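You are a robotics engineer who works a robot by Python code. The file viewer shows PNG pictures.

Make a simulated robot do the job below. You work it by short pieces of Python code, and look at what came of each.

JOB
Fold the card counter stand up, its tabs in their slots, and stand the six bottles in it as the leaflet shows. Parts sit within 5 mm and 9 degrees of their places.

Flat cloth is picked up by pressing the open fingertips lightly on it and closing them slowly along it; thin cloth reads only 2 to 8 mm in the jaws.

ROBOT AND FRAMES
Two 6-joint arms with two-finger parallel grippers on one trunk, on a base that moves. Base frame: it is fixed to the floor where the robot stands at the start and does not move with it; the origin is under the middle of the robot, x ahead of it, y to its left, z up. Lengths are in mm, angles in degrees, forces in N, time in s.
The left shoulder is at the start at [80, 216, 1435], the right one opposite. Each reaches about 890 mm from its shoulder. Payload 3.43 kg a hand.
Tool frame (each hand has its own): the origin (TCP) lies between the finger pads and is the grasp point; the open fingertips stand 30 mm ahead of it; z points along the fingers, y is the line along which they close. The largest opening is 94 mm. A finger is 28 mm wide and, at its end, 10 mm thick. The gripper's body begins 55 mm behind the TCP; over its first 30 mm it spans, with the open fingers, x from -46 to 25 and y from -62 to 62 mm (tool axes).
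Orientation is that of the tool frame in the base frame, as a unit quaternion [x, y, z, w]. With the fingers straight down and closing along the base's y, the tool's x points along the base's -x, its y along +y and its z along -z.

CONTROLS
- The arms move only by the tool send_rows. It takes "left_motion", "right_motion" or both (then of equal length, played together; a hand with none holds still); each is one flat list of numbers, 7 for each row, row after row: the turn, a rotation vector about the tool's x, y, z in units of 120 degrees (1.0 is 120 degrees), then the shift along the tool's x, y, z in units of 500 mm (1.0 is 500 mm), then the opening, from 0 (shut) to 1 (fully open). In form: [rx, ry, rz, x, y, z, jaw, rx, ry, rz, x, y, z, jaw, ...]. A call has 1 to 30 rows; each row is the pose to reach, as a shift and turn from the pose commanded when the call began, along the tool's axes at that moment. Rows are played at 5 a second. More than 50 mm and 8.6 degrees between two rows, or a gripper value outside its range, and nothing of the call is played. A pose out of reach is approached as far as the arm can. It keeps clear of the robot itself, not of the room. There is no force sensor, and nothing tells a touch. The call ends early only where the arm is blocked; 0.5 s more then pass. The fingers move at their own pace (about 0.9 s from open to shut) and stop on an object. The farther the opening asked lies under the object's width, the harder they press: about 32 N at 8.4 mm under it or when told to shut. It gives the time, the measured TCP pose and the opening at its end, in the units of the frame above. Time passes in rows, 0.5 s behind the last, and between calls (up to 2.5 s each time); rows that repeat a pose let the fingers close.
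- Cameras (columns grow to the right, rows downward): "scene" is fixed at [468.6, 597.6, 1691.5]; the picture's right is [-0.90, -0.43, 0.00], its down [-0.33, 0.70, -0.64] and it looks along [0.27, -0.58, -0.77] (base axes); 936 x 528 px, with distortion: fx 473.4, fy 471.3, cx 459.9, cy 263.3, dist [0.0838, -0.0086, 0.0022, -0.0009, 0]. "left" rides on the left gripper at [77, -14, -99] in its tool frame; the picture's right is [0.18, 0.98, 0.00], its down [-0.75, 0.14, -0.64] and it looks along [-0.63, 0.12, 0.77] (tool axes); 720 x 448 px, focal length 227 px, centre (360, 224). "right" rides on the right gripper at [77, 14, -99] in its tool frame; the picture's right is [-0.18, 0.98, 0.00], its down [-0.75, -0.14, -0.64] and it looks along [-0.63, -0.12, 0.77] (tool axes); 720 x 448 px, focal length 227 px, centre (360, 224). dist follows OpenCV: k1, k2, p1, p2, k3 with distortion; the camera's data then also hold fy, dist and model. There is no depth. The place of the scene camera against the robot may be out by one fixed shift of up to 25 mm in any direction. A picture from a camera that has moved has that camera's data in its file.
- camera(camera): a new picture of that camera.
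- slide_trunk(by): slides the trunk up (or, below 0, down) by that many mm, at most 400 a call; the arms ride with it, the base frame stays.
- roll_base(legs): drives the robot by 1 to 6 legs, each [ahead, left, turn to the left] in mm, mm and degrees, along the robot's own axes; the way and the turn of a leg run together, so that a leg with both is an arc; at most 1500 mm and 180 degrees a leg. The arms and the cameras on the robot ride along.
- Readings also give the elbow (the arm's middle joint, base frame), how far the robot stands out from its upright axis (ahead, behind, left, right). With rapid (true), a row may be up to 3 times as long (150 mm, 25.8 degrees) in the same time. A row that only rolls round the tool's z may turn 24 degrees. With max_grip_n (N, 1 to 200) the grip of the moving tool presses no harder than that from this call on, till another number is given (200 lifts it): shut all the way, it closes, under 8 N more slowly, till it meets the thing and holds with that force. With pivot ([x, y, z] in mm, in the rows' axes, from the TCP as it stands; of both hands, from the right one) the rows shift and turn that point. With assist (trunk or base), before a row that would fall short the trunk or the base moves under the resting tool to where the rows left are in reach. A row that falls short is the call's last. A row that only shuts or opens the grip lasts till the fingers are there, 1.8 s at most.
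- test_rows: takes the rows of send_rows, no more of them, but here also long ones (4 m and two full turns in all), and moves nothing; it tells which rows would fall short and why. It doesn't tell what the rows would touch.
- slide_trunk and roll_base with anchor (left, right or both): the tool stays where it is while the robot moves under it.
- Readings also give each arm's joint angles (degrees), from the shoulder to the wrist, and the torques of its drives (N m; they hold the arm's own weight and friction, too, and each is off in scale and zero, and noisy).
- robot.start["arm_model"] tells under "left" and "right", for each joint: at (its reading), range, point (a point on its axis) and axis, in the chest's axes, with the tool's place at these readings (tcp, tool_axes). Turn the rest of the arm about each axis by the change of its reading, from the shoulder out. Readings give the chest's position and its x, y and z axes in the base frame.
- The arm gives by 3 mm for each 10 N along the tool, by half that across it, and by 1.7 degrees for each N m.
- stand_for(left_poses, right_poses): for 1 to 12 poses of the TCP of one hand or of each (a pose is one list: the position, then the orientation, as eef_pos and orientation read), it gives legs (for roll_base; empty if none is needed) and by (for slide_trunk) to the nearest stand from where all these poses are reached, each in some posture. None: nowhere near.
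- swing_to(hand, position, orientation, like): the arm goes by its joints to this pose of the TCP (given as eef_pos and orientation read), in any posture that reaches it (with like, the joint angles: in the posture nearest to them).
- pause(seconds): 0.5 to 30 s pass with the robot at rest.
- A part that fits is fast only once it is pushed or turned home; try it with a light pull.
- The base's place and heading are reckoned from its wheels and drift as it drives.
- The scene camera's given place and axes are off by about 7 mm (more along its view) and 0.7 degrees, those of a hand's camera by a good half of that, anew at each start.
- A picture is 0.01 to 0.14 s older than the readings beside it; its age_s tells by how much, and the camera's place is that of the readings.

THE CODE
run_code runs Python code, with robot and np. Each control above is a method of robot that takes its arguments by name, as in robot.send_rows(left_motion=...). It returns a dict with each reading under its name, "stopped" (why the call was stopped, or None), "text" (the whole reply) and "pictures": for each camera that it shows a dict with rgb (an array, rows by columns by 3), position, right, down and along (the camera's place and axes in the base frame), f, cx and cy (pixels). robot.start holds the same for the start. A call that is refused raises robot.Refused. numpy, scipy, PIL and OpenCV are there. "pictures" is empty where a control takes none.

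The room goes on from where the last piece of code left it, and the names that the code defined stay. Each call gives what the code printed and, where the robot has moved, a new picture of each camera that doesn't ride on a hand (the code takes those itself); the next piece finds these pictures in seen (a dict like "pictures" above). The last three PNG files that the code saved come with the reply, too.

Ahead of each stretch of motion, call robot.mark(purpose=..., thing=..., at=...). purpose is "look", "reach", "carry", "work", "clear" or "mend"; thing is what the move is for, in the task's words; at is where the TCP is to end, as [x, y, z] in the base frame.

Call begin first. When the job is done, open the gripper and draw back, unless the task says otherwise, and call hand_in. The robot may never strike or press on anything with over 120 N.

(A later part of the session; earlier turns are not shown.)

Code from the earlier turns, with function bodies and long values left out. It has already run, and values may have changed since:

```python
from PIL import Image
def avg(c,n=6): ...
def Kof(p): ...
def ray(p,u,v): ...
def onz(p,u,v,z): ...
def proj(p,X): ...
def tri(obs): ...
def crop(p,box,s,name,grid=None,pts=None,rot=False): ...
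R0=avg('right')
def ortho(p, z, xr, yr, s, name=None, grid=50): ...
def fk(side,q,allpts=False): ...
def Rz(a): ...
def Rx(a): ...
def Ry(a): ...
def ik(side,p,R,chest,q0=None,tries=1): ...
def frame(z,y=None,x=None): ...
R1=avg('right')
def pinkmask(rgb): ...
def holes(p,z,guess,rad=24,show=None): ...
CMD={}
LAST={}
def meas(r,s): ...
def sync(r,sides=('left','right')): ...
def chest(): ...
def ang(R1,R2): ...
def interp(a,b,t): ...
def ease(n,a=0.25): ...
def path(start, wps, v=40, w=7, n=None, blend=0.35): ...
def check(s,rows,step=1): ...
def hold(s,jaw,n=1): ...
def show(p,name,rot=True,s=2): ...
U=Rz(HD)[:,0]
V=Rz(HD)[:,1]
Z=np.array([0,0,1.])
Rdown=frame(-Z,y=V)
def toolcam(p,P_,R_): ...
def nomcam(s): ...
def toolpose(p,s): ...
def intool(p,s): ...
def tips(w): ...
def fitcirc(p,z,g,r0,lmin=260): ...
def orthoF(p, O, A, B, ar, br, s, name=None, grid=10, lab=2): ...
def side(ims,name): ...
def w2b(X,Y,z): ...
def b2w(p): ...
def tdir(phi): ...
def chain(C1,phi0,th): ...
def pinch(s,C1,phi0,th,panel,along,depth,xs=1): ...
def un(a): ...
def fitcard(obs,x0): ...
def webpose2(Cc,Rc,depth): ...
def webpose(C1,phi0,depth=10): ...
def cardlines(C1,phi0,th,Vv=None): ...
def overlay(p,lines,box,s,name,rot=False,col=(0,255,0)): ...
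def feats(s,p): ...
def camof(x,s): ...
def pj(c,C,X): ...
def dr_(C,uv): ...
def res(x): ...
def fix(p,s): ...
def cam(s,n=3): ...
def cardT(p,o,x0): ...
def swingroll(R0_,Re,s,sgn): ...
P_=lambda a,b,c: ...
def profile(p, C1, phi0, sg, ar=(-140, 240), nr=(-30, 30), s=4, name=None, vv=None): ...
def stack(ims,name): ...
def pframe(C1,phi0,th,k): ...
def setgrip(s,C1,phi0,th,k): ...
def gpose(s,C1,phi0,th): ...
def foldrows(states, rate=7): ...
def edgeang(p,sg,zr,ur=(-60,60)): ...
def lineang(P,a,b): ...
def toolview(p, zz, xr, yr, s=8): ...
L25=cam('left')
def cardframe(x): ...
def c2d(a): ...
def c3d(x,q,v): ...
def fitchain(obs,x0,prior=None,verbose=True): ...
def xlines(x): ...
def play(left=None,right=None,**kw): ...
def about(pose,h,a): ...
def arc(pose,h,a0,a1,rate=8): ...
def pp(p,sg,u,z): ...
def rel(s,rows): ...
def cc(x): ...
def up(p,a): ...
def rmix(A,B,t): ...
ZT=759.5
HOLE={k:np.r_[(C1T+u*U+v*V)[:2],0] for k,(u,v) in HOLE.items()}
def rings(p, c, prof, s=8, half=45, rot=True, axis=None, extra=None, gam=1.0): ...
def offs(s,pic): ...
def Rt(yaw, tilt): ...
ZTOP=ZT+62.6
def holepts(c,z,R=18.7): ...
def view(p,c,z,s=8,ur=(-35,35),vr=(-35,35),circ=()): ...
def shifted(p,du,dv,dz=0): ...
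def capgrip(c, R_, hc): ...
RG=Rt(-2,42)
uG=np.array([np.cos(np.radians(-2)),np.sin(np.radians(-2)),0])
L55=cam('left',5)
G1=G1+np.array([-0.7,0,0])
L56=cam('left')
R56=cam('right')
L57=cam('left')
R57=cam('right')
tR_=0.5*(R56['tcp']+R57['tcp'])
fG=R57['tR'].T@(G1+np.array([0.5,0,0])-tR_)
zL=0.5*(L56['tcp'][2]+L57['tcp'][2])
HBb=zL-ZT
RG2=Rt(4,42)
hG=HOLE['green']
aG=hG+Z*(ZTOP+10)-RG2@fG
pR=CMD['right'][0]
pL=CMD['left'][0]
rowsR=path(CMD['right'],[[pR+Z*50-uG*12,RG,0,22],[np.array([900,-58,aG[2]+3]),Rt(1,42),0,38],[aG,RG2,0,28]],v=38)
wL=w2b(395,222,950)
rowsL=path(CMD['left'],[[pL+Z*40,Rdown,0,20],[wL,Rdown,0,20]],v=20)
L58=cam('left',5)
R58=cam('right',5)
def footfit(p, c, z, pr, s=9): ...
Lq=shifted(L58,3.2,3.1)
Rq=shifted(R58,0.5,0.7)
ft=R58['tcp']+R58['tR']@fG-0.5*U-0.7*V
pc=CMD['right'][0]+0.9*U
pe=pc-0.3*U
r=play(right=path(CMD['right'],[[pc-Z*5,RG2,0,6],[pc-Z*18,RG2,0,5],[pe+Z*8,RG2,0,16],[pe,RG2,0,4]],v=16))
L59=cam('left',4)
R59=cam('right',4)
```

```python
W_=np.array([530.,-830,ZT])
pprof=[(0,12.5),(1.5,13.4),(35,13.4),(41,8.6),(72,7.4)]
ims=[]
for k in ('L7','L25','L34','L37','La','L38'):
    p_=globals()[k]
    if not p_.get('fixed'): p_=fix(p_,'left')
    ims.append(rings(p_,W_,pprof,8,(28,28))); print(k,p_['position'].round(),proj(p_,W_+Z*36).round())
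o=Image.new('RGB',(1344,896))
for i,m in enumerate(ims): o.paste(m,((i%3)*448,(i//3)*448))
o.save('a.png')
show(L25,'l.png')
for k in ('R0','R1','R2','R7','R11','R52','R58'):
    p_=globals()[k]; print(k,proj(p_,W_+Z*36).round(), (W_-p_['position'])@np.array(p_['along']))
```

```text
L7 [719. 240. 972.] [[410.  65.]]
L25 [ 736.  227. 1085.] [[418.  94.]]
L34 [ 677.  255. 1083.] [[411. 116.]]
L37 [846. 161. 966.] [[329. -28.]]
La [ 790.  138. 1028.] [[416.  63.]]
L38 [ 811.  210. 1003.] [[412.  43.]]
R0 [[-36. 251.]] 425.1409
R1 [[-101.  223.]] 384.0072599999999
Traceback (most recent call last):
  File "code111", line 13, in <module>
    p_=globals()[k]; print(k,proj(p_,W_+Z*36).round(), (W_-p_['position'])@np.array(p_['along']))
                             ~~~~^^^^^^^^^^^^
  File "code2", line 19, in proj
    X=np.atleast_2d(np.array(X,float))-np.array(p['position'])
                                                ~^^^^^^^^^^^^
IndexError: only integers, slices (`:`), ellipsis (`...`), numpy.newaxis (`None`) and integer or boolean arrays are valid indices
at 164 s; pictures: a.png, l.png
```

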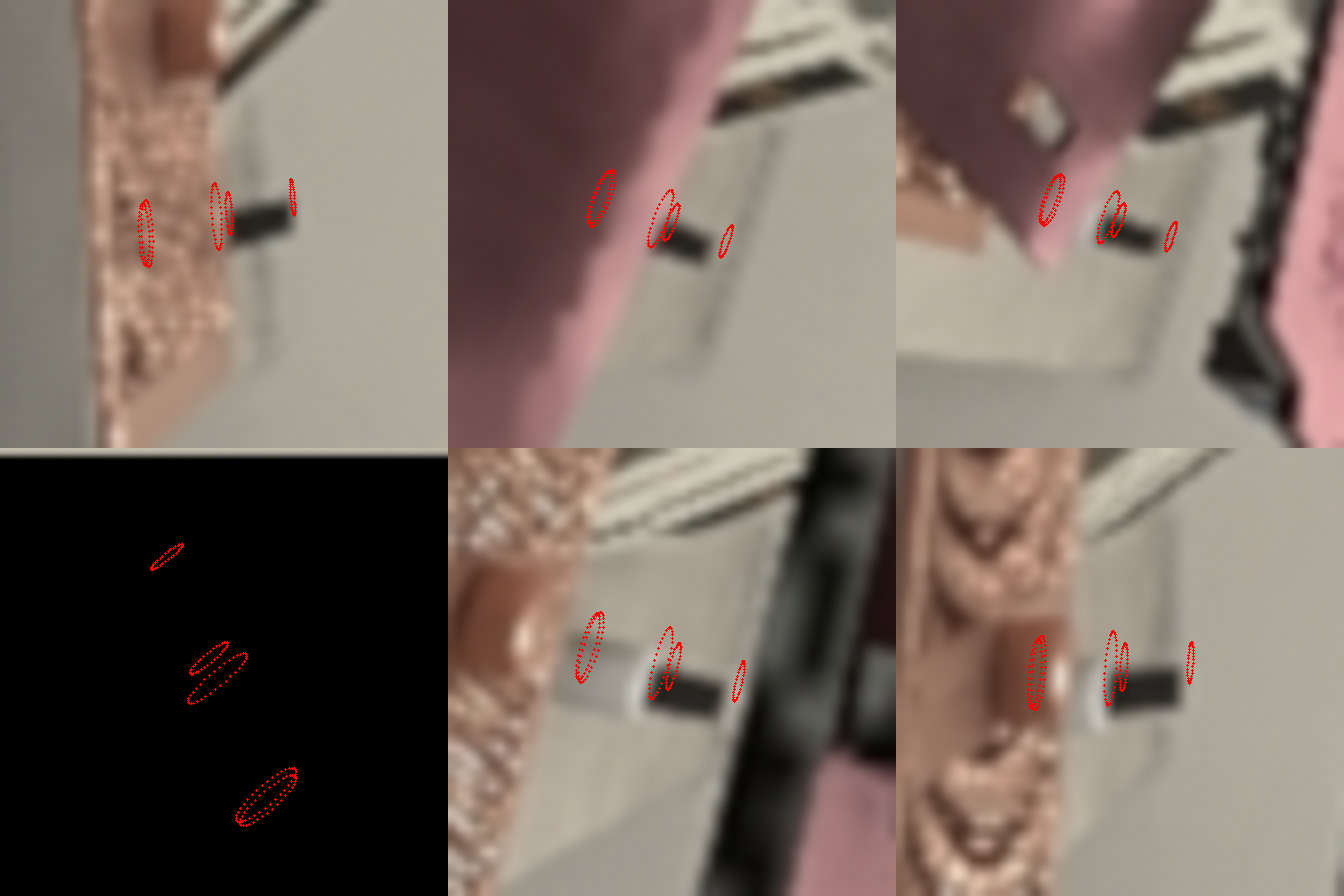

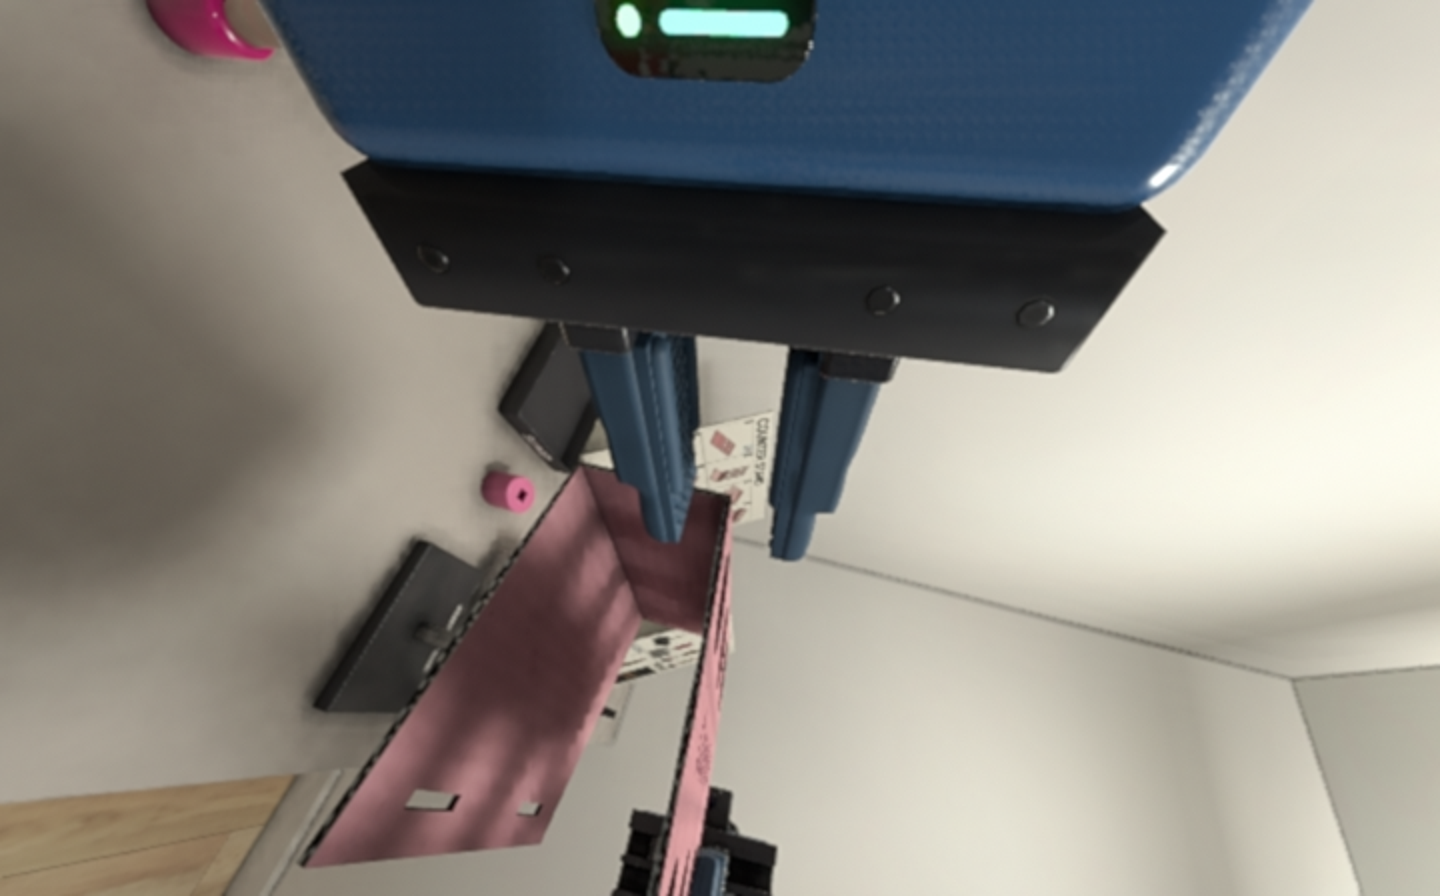

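```python
ims=[ortho(fix(R0,'right'),ZT,(200,1000),(-1000,200),0.75,grid=100),ortho(fix(R1,'right'),ZT,(200,1000),(-1000,200),0.75,grid=100)]
stack(ims,'a.png')
show(R0,'r.png')
ortho(L55,ZT,(350,1000),(-400,600),1.2,'l.png',grid=100)
print({k:LAST[k] for k in LAST if 'base' in k or 'stands' in k or 'out' in k})
```

```text
{'stands out': [483.0, 392.0, 348.0, 378.0], "right joints allow a turn about the tool's z of": [150.0, -190.0], "left joints allow a turn about the tool's z of": [170.0, -170.0], 'left hand out of reach, approached as far as the arm can': 'row 9 (row 9: joint 5 at its end (1 is at the shoulder); short by 34.0 mm and 1.0 degrees)'}
at 164 s; pictures: a.png, r.png, l.png
```

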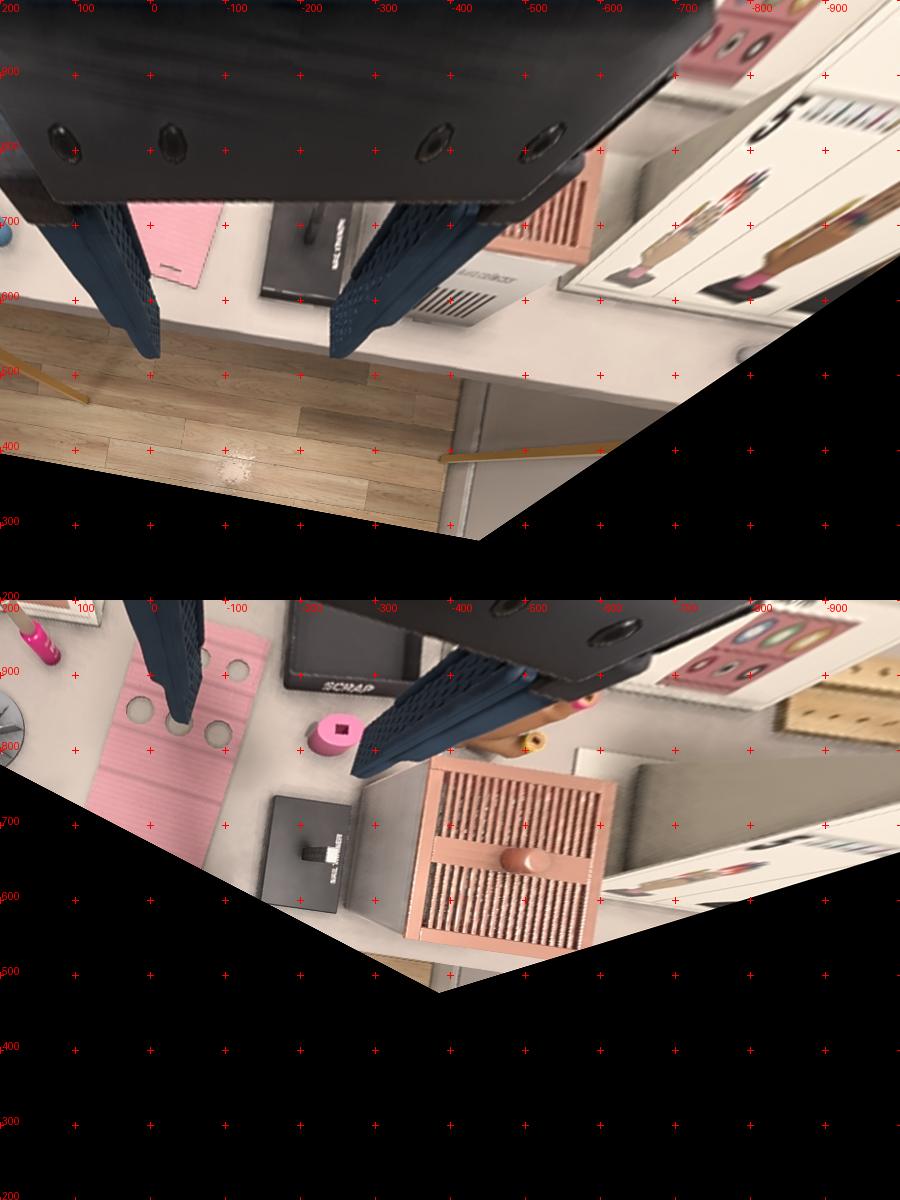

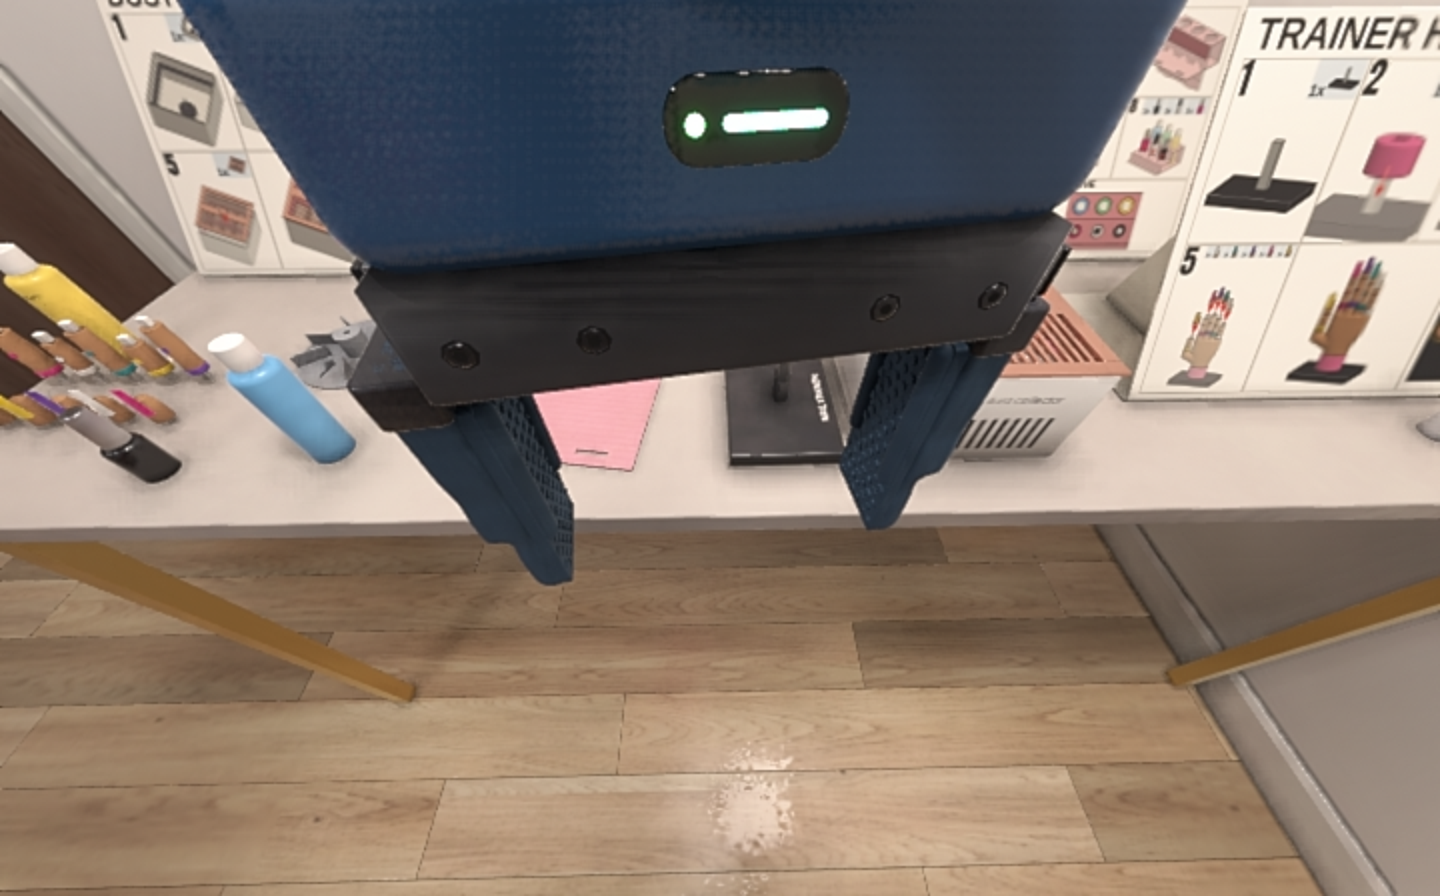

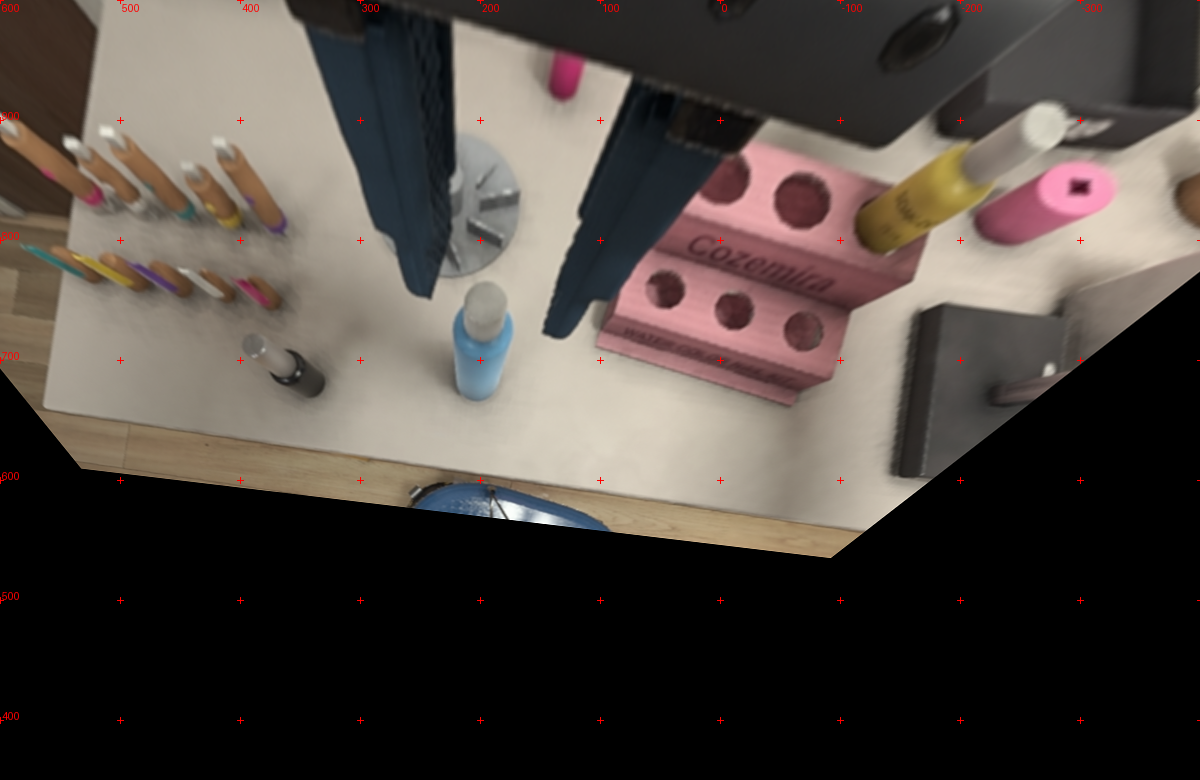

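```python
W_=np.array([525.,-797,ZT])
def hv(yaw): return np.array([np.cos(np.radians(yaw)),np.sin(np.radians(yaw)),0])
RW=Rt(-74,45); gW=capgrip(W_,RW,ZT+46); print(gW)
lookW=gW-hv(-74)*60+Z*80
pR=CMD['right'][0]
rowsR=hold('right',34,3)+path([pR,RG2,34],[[pR-hv(4)*38+Z*42,RG2,34,18],[np.array([690.,-170,990]),Rt(-12,44),38],[np.array([590.,-430,1002]),Rt(-50,45),40],[np.array([520.,-640,965]),Rt(-70,45),40],[lookW,RW,40,30]],v=45,w=8)
hB=HOLE['blue']
aB=hB+2.6*U+1.0*V+Z*(ZTOP+10+HBb)
pL=CMD['left'][0]
rowsL=hold('left',0,9)+path(CMD['left'],[[w2b(440,150,aB[2]+1),Rdown,0],[aB,Rdown,0]],v=25)
e=max(check('right',rowsR),check('left',rowsL))
ch=chest(); print(ik('right',gW+Z*70,RW,ch,q0=[50,40,0,40,0,-30,0]))
```

```text
[ 521.88 -786.12  836.61]
right n 27 err 0.0 jump 8 min [-38. -25.   0.  65. -13. -64.  -6.] max [ 59.  23.   0. 131.   5. -42.  20.] end [ 59.  23.   0.  65.   3. -42.  -4.]
left n 18 err 0.0 jump 3 min [ -21.   -4.    0.  103.    0. -114.   -2.] max [   1.   10.    0.  116.    0. -112.   21.] end [ -21.   10.    0.  103.    0. -112.   21.]
(array([ 59.11,  38.07,   0.  ,  36.36,   3.13, -29.5 ,  -4.27]), np.float64(2.954465195100762e-13))
at 164 s; pictures: none, as the robot has not moved
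```

```python
robot.mark(purpose='carry',thing='blue bottle (right hand lets go of green and heads for the white polish)',at=aB.tolist())
r=play(left=rowsL,right=rowsR)
L60=cam('left',5);R60=cam('right',5); show(L60,'l.png'); show(R60,'r.png')
view(L60,hB,ZTOP,8,(-75,35),(-135,35),[(0,0,18.5),(0,-53.6,18.5),(0,-107.2,18.5)]).save('a.png')
```

```text
left n 18 err 0.0 jump 3 min [ -21.   -4.    0.  103.    0. -114.   -2.] max [   1.   10.    0.  116.    0. -112.   21.] end [ -21.   10.    0.  103.    0. -112.   21.]
right n 27 err 0.0 jump 8 min [-38. -25.   0.  65. -13. -64.  -6.] max [ 59.  23.   0. 131.   5. -42.  20.] end [ 59.  23.   0.  65.   3. -42.  -4.]
left t 168.3 [796.9  71.  963.2] dp [ 2.08 24.34 -0.84] dr [ 0.44 -0.18  0.06] jaw 19.9 q [-18.7, 7.7, 0.0, 105.1, -0.5, -112.9, 18.4] tau [-0.24, 11.89, -0.17, 7.57, 0.04, -0.19, 0.07]
right t 168.3 [ 627.8 -334.4  998.6] dp [122.46 394.05  81.99] dr [ 0.09  0.22 37.9 ] jaw 39.8 q [23.2, -22.7, 0.0, 129.8, 3.2, -62.4, -4.6] tau [-0.6, 3.07, -0.94, 7.72, 0.11, 0.92, 0.09]
clock: 168.3
left_eef_pos: [796.9, 71.0, 963.2]
left_orientation: [0.149, 0.989, 0.004, 0.001]
left_gripper_width: 19.9
left_joint angles: [-18.7, 7.7, 0.0, 105.1, -0.5, -112.9, 18.4]
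left_joint torques: [-0.24, 11.89, -0.17, 7.57, 0.04, -0.19, 0.07]
left_elbow: [548.3, 246.4, 1078.0]
right_eef_pos: [627.8, -334.4, 998.6]
right_orientation: [0.286, 0.879, -0.119, 0.362]
right_gripper_width: 39.8
right_joint angles: [23.2, -22.7, 0.0, 129.8, 3.2, -62.4, -4.6]
right_joint torques: [-0.6, 3.07, -0.94, 7.72, 0.11, 0.92, 0.09]
right_elbow: [271.1, -45.1, 1088.2]
right hand out of reach, approached as far as the arm can: row 16 (row 16: the arm would meet the robot's body; short by 37.0 mm and 5.0 degrees)
left joints allow a turn about the tool's z of: [190.0, -150.0]
right joints allow a turn about the tool's z of: [170.0, -160.0]
trunk travel left (down, up): [-766.0, 74.0]
robot x, y, heading: [340.0, 117.5, -17.3]
stands out: [501.0, 392.0, 348.0, 384.0]
chest position: [338.0, 114.9, 1434.6]
chest axes: [[0.956, -0.2935, -0.0004], [0.2935, 0.956, 0.0003], [0.0003, -0.0004, 1.0]]
at 168 s; pictures: scene, l.png, r.png, a.png
```

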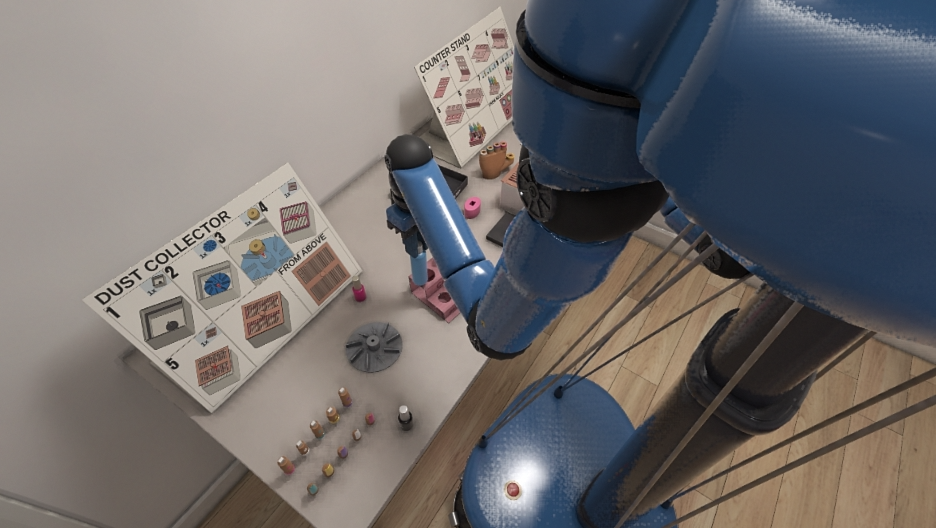

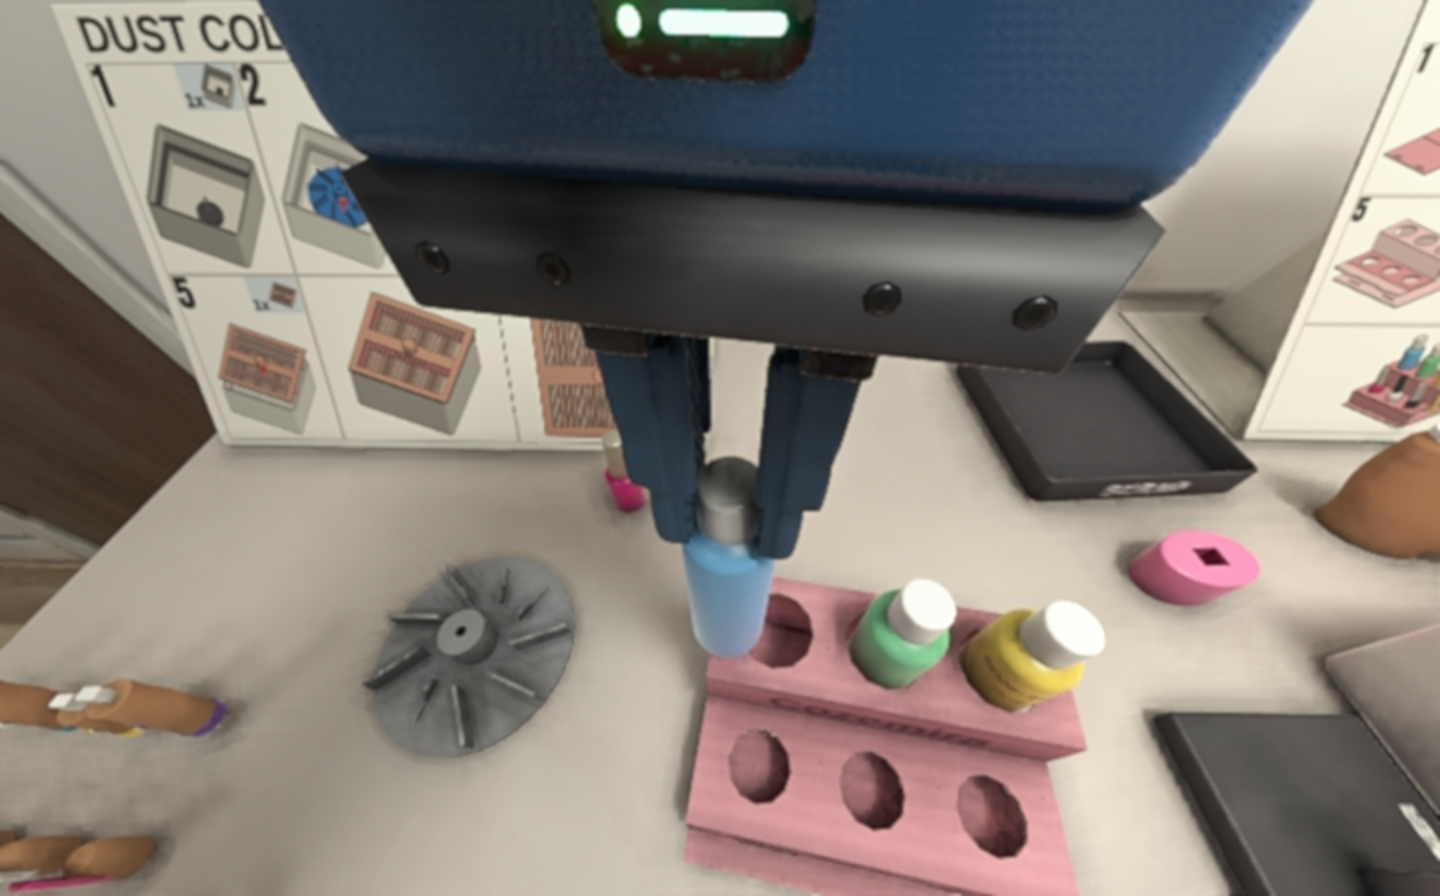

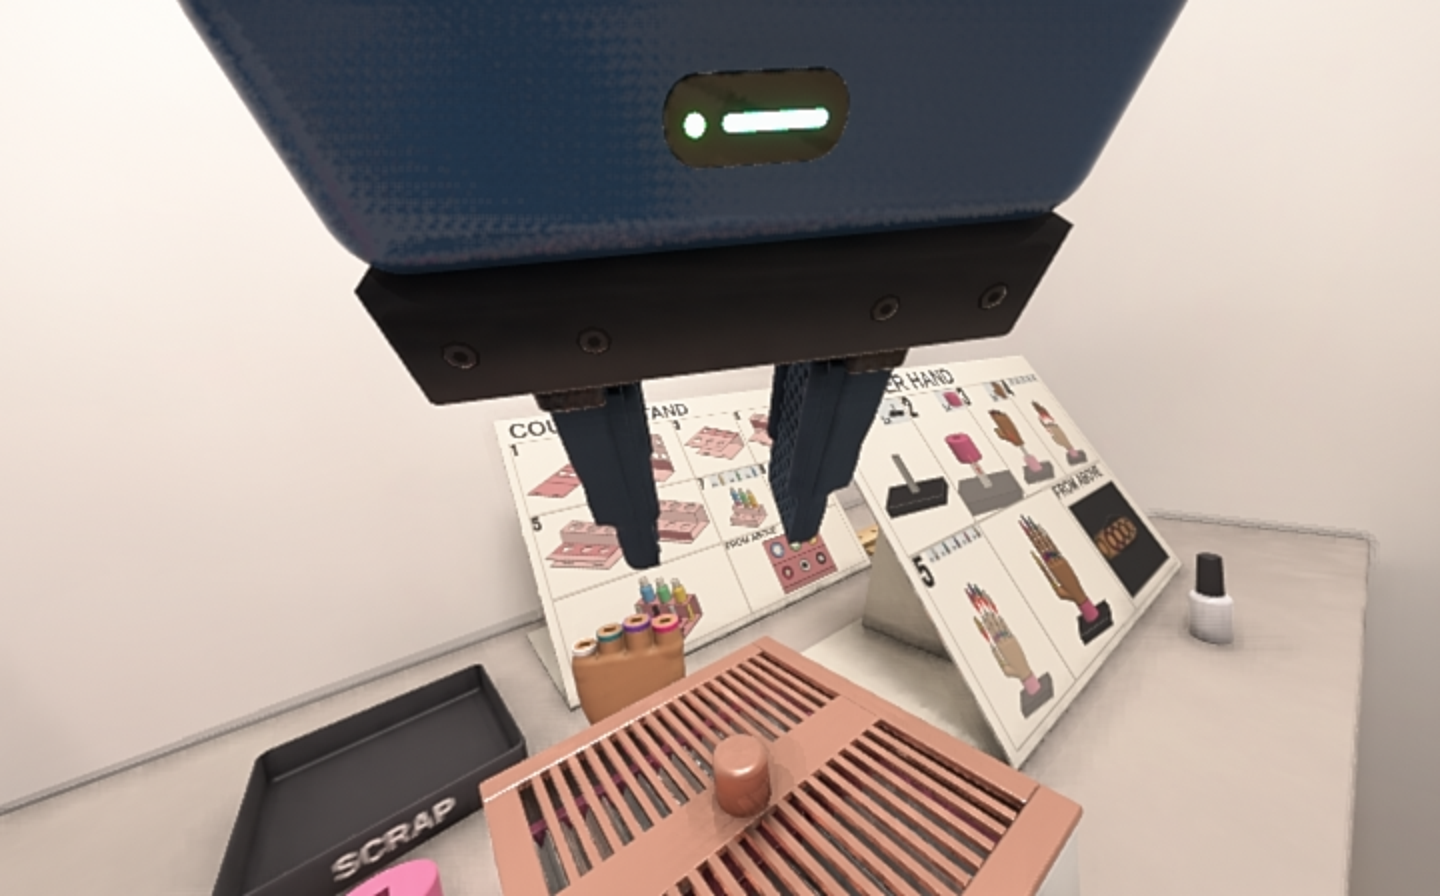

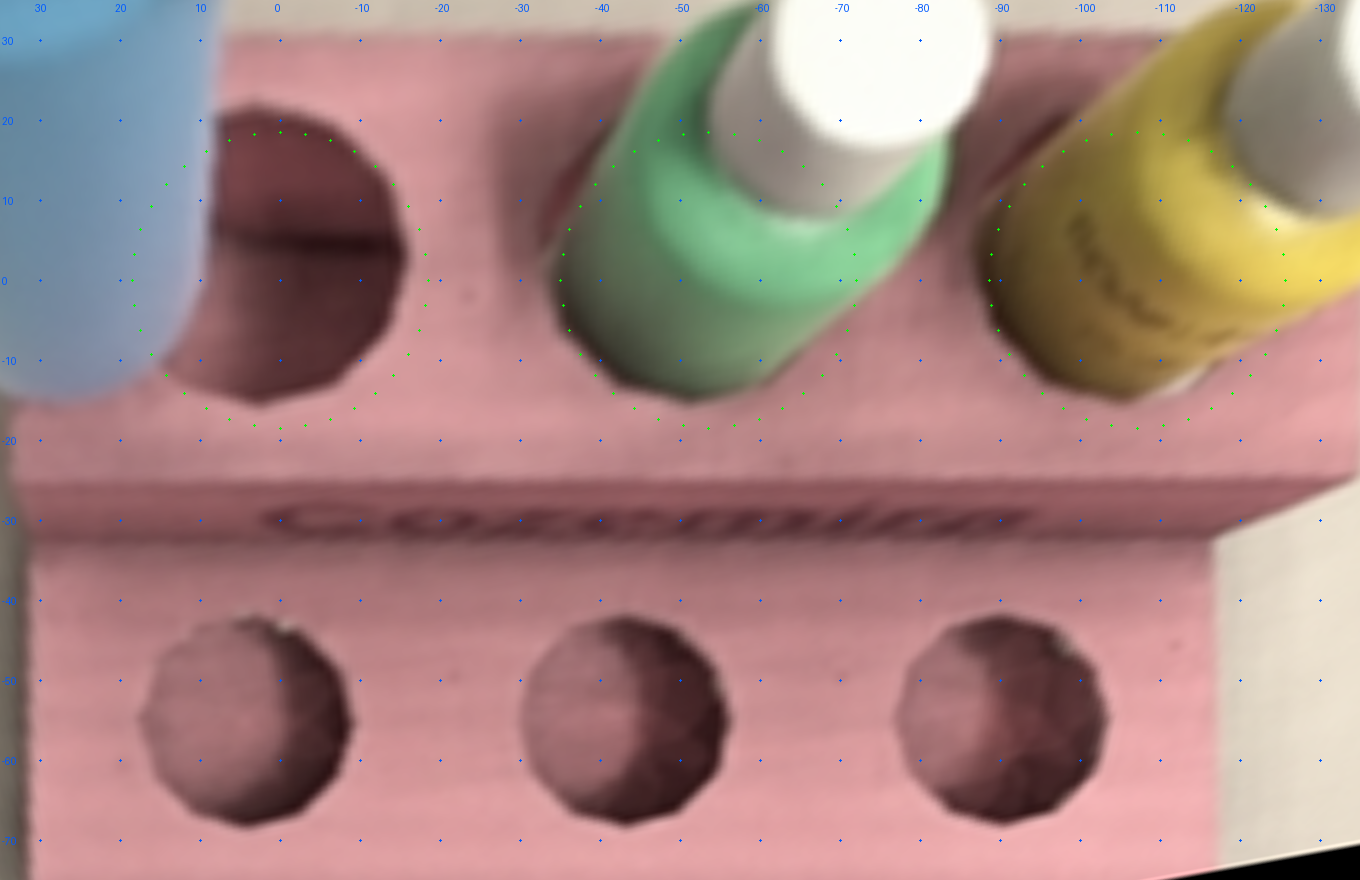

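```python
ft=onz(R60,*un((1210,643)),ZT); d_=(ft-R60['position'])*[1,1,0]; d_/=np.linalg.norm(d_); W1=ft+d_*13; print(W1)
Lq=shifted(L60,3.2,2.6)
fb=L60['tcp']+L60['tR']@np.array([0,0,HBb])-3.2*U-2.6*V; print((fb-hB)@U,(fb-hB)@V,fb[2])
side([rings(R60,W1,pprof,9,(25,30)),footfit(Lq,fb,fb[2]+1,16.6)],'a.png')
def test(s,rows):
    r=robot.test_rows(**{s+'_motion':rel(s,rows)}); return r['text']
gW=capgrip(W1,RW,ZT+46); lookW=gW-hv(-74)*55+Z*80
rowsR=path(CMD['right'],[[np.array([615.,-450,1000]),Rt(-52,33),40],[np.array([545.,-625,970]),Rt(-69,38),40],[lookW,RW,40,30]],v=42,w=8)
check('right',rowsR); print(test('right',rowsR))
```

```text
[ 530.44 -797.11  759.5 ]
-4.732847139084048 24.77546984925489 832.5256533981054
right n 14 err 0.0 jump 7 min [ 24. -21.   0.  63.   0. -80.  -4.] max [ 59.  24.   0. 129.   3. -42.  -1.] end [ 59.  24.   0.  63.   2. -42.  -3.]
every row is in reach
at 168 s; pictures: scene, a.png
```

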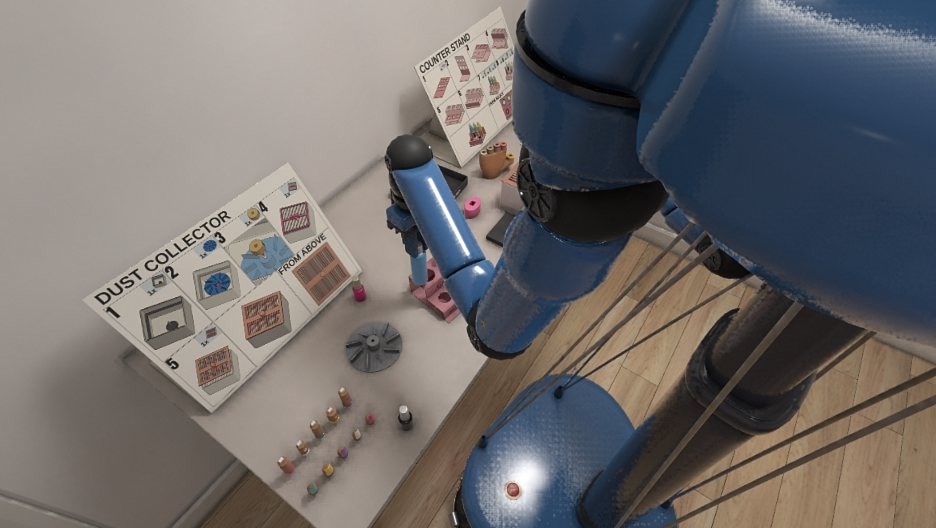

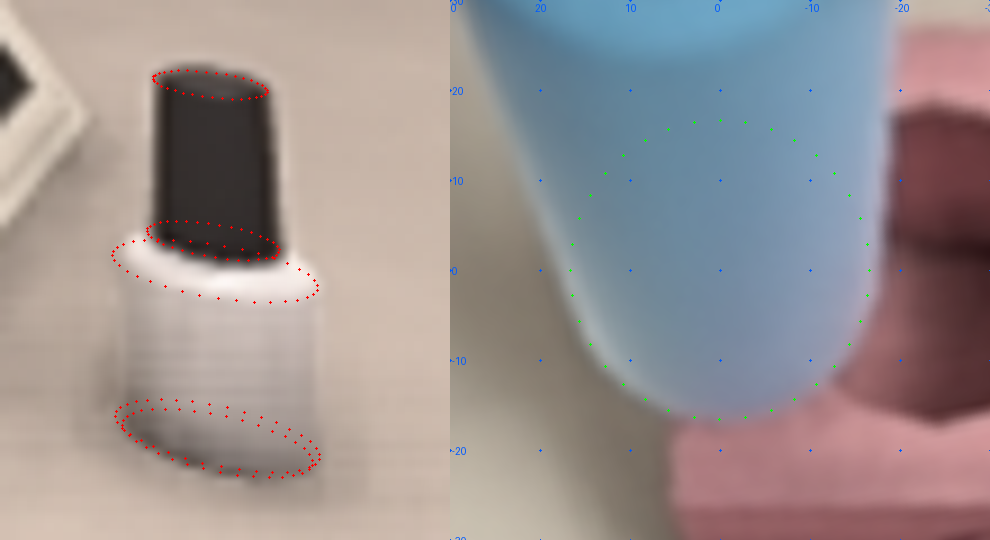

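```python
pL,RLb,_=CMD['left']
aB=pL+4.6*U-24.3*V-Z*2
rowsL=path(CMD['left'],[[aB,RLb,0]],v=10)
robot.mark(purpose='carry',thing='blue bottle (right hand on to the white polish)',at=aB.tolist())
r=play(left=rowsL,right=rowsR)
L61=cam('left',5);R61=cam('right',5); show(R61,'r.png')
fb=L61['tcp']+L61['tR']@np.array([0,0,HBb]); print((fb-hB)@U,(fb-hB)@V,fb[2])
stack([view(L61,hB,ZTOP,8,(-35,35),(-135,35),[(3.2,2.6,18.5),(3.2,2.6-53.6,18.5)]),footfit(L61,fb,fb[2]+1,16.6)],'a.png')
rings(R61,W1,pprof,8,(40,55)).save('b.png')
```

```text
left n 4 err 0.0 jump 1 min [ -22.    8.    0.  102.   -0. -113.   19.] max [ -19.    9.    0.  105.   -0. -112.   21.] end [ -22.    9.    0.  102.   -0. -112.   21.]
right n 14 err 0.0 jump 7 min [ 24. -21.   0.  63.   0. -80.  -4.] max [ 59.  24.   0. 129.   3. -42.  -1.] end [ 59.  24.   0.  63.   2. -42.  -3.]
left t 171.5 [794.9  46.3 962.1] dp [ 0.79 -0.13  0.9 ] dr [0. 0. 0.] jaw 19.9 q [-21.7, 9.5, 0.0, 102.2, -0.5, -111.9, 21.4] tau [-0.4, 12.62, 0.04, 7.12, 0.09, -0.08, 0.09]
right t 171.5 [ 514.4 -732.5  917.8] dp [2.24 0.87 1.19] dr [ 0.17 -0.11  0.25] jaw 39.8 q [58.8, 23.9, 0.0, 62.6, 2.4, -41.7, -3.2] tau [-0.8, 17.57, -1.22, 8.68, -0.05, 0.89, 0.08]
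1.5248941377650465 3.7609610323362994 830.6293209376164
at 172 s; pictures: scene, r.png, a.png, b.png
```

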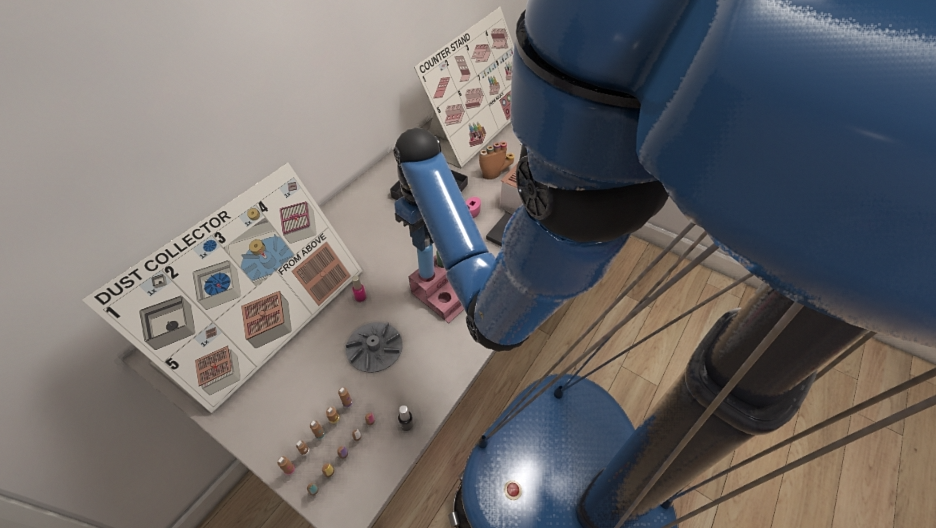

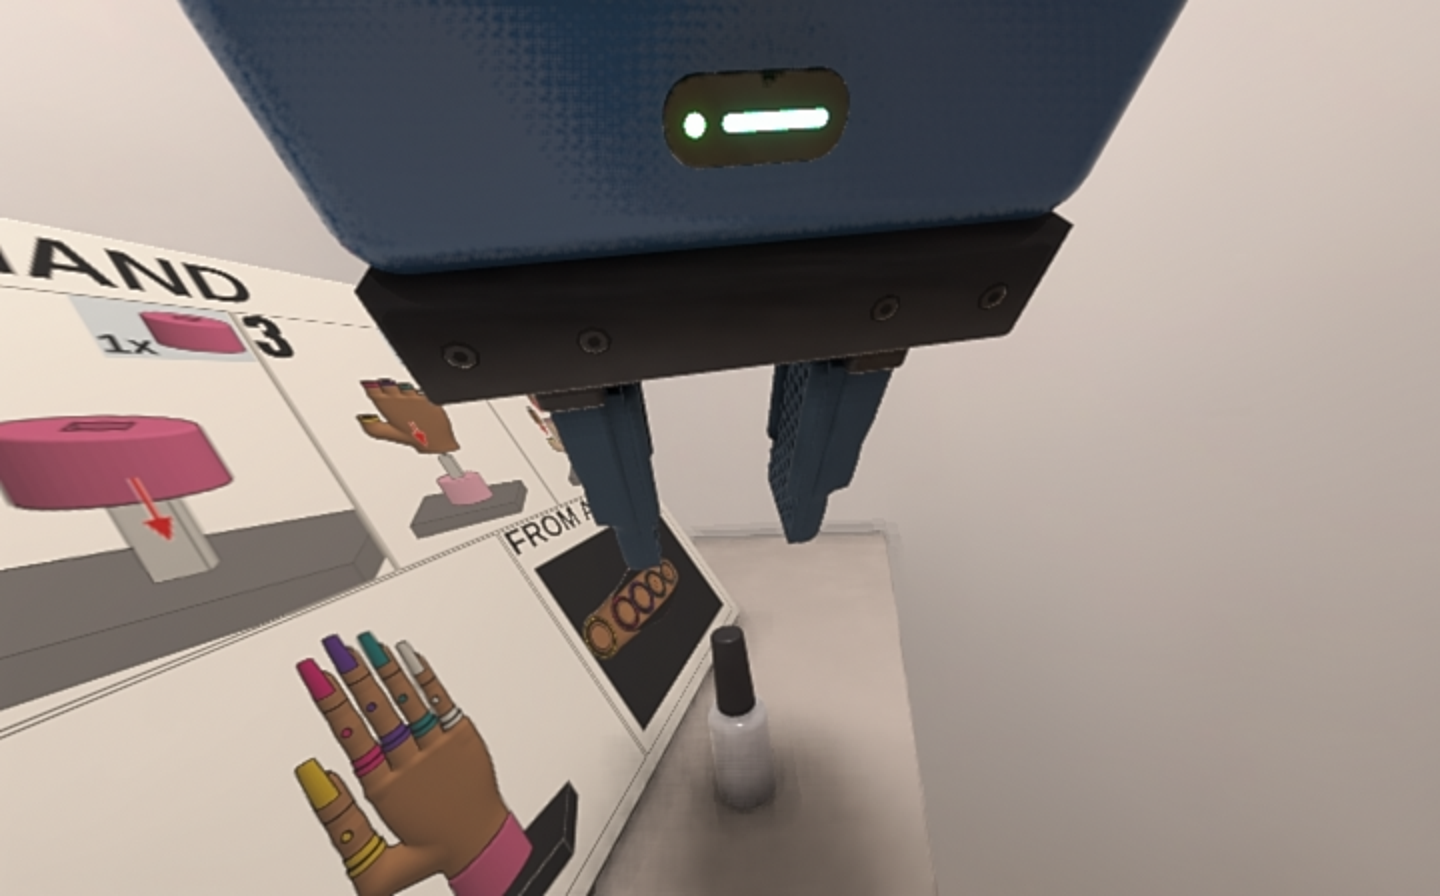

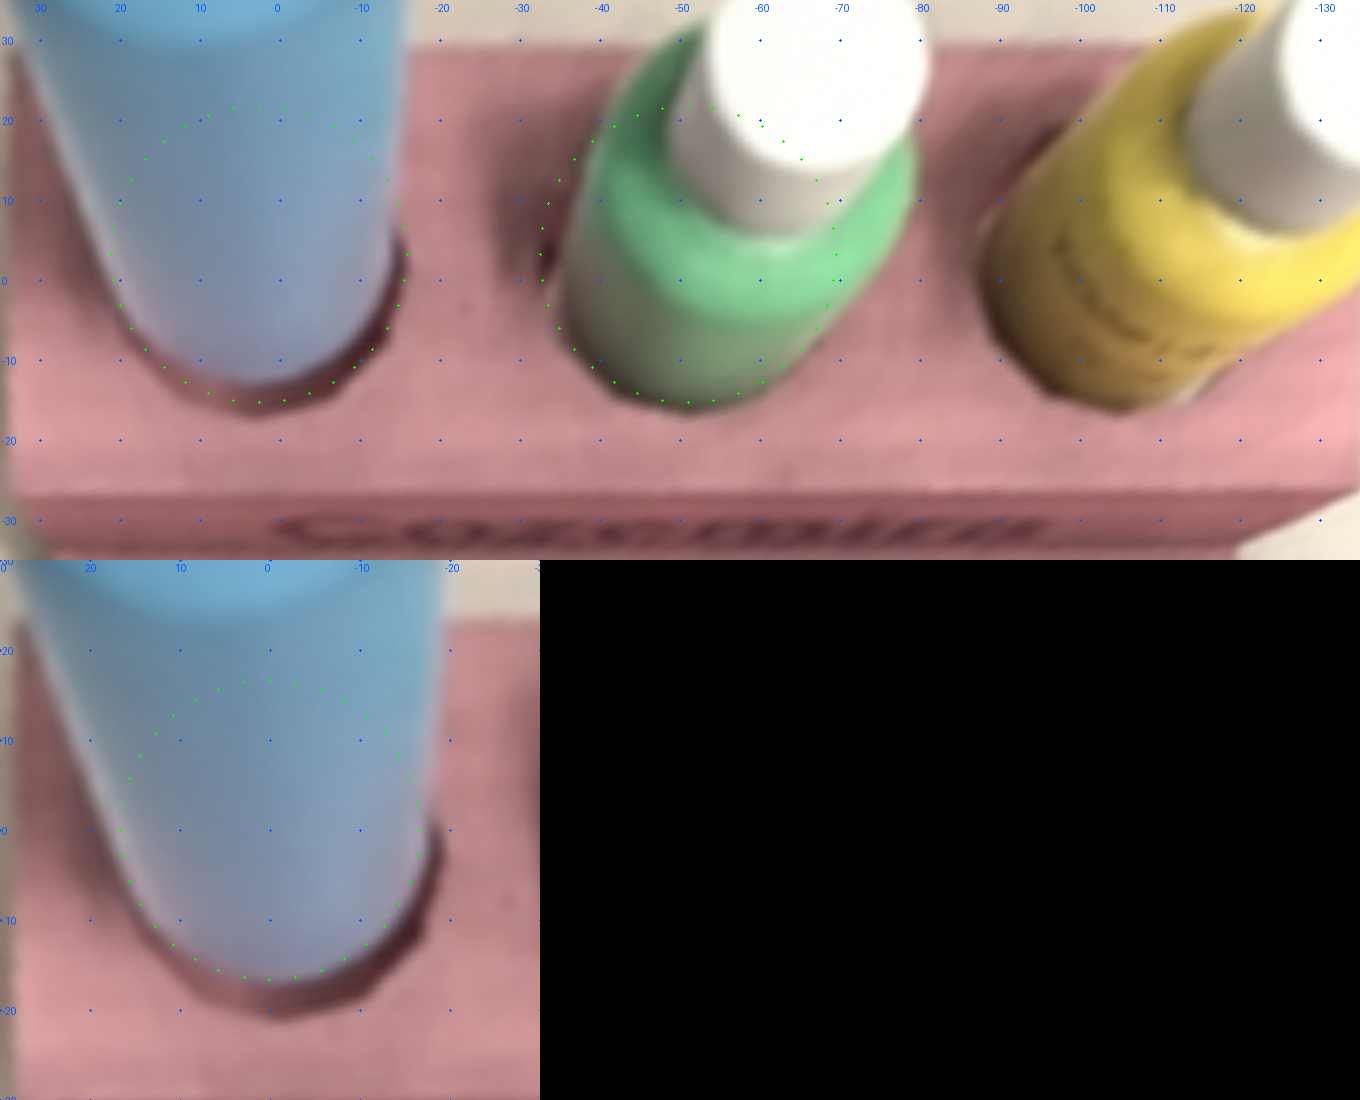

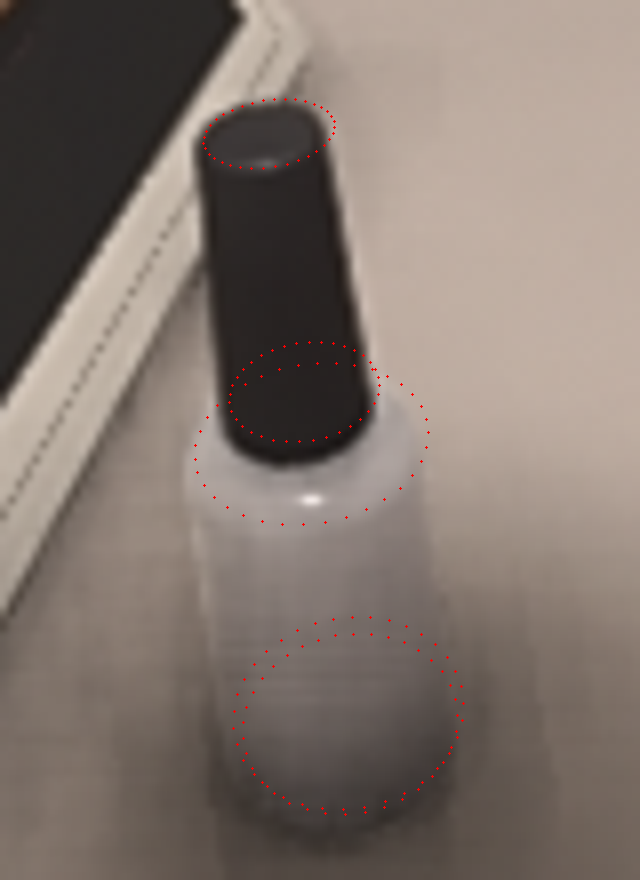

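```python
pc=CMD['left'][0]+0.4*U-0.5*V; pe=pc-0.3*U; pe[2]=893.2
robot.mark(purpose='carry',thing='blue bottle',at=pe.tolist())
r=play(left=path(CMD['left'],[[pc-Z*4,RLb,0,6],[pc-Z*16,RLb,0,5],[pe+Z*8,RLb,0,16],[pe,RLb,0,4]],v=16))
L62=cam('left',3); crop(L62,(200,40,480,260),5,'a.png',rot=True)
ok=abs(r['left_eef_pos'][2]-pe[2])<3.5
K0=np.array([683.,342,ZT])
if ok:
    gL=K0-4*U; gL[2]=920
    rowsL=hold('left',35,3)+path([pe,RLb,35],[[pe+Z*40,RLb,35,18],[gL,Rdown,38]],v=42)
    print(test('left',rowsL))
    robot.mark(purpose='reach',thing='black polish (after letting go of the blue bottle)',at=gL.tolist())
    r=play(left=rowsL)
    L63=cam('left',5); show(L63,'l.png')
    pprof=[(0,12.3),(1.5,13.3),(33,13.3),(38.5,8.5),(72,7.2)]
    W2=W1-hv(-74)*1.5+hv(16)*1.1
    side([rings(L63,K0,pprof,9,(35,45)),rings(R61,W2,pprof,8,(35,52))],'b.png')
```

```text
left n 10 err 0.0 jump 3 min [ -22.    8.    0.   92.   -0. -112.   21.] max [ -22.    9.    0.  102.   -0. -100.   22.] end [ -22.    8.    0.   92.   -0. -100.   22.]
left t 173.8 [792.8  44.4 893.8] dp [-1.26 -1.52  0.6 ] dr [ 0.1  -0.13 -0.  ] jaw 19.9 q [-22.0, 7.8, 0.0, 92.1, -0.6, -100.0, 21.7] tau [-0.82, 10.55, -0.21, 6.87, 0.33, 0.02, 0.14]
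left hand would fall short: row 14, 15 (row 14: the arm would meet the robot's body; short by 12.0 mm and 0.0 degrees; no clear posture reaches the last pose from here; it does with the base 0.0 mm ahead and 100.0 to the left; it does with the tool turned by [13.0, 7.0, 0.0] degrees about the base axes; with assist the robot looks for a place from which the rows are in reach)
left n 15 err 0.0 jump 9 min [ -22.  -24.    0.   92.   -0. -108.  -30.] max [  30.    8.    0.  127.    0. -100.   22.] end [  30.  -24.    0.  127.    0. -103.  -30.]
left t 177.6 [687.6 320.4 921.6] dp [  8.42 -22.78   1.6 ] dr [-0.31  0.28  0.06] jaw 37.8 q [23.4, -22.8, 0.0, 126.6, 0.2, -104.0, -23.5] tau [-0.92, 1.96, -0.15, 6.91, 0.02, -0.24, 0.13]
clock: 177.6
left_eef_pos: [687.6, 320.4, 921.6]
left_orientation: [0.149, 0.989, -0.003, -0.002]
left_gripper_width: 37.8
left_joint angles: [23.4, -22.8, 0.0, 126.6, 0.2, -104.0, -23.5]
left_joint torques: [-0.92, 1.96, -0.15, 6.91, 0.02, -0.24, 0.13]
left_elbow: [372.8, 285.9, 1088.5]
left hand out of reach, approached as far as the arm can: row 14 (row 14: the arm would meet the robot's body; short by 12.0 mm and 0.0 degrees)
right_eef_pos: [512.9, -733.0, 916.6]
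right_orientation: [0.554, 0.739, -0.229, 0.306]
right_gripper_width: 39.8
right_joint angles: [58.9, 23.9, 0.0, 62.6, 2.5, -41.7, -3.4]
right_joint torques: [-0.45, 17.8, -0.83, 7.85, 0.0, 0.98, 0.11]
right_elbow: [395.6, -290.4, 1117.8]
left joints allow a turn about the tool's z of: [140.0, -190.0]
trunk travel left (down, up): [-766.0, 74.0]
robot x, y, heading: [340.0, 117.5, -17.3]
stands out: [458.0, 392.0, 349.0, 802.0]
chest position: [338.1, 115.2, 1434.6]
chest axes: [[0.956, -0.2935, -0.0004], [0.2935, 0.956, 0.0001], [0.0003, -0.0002, 1.0]]
at 178 s; pictures: scene, a.png, l.png, b.png
```

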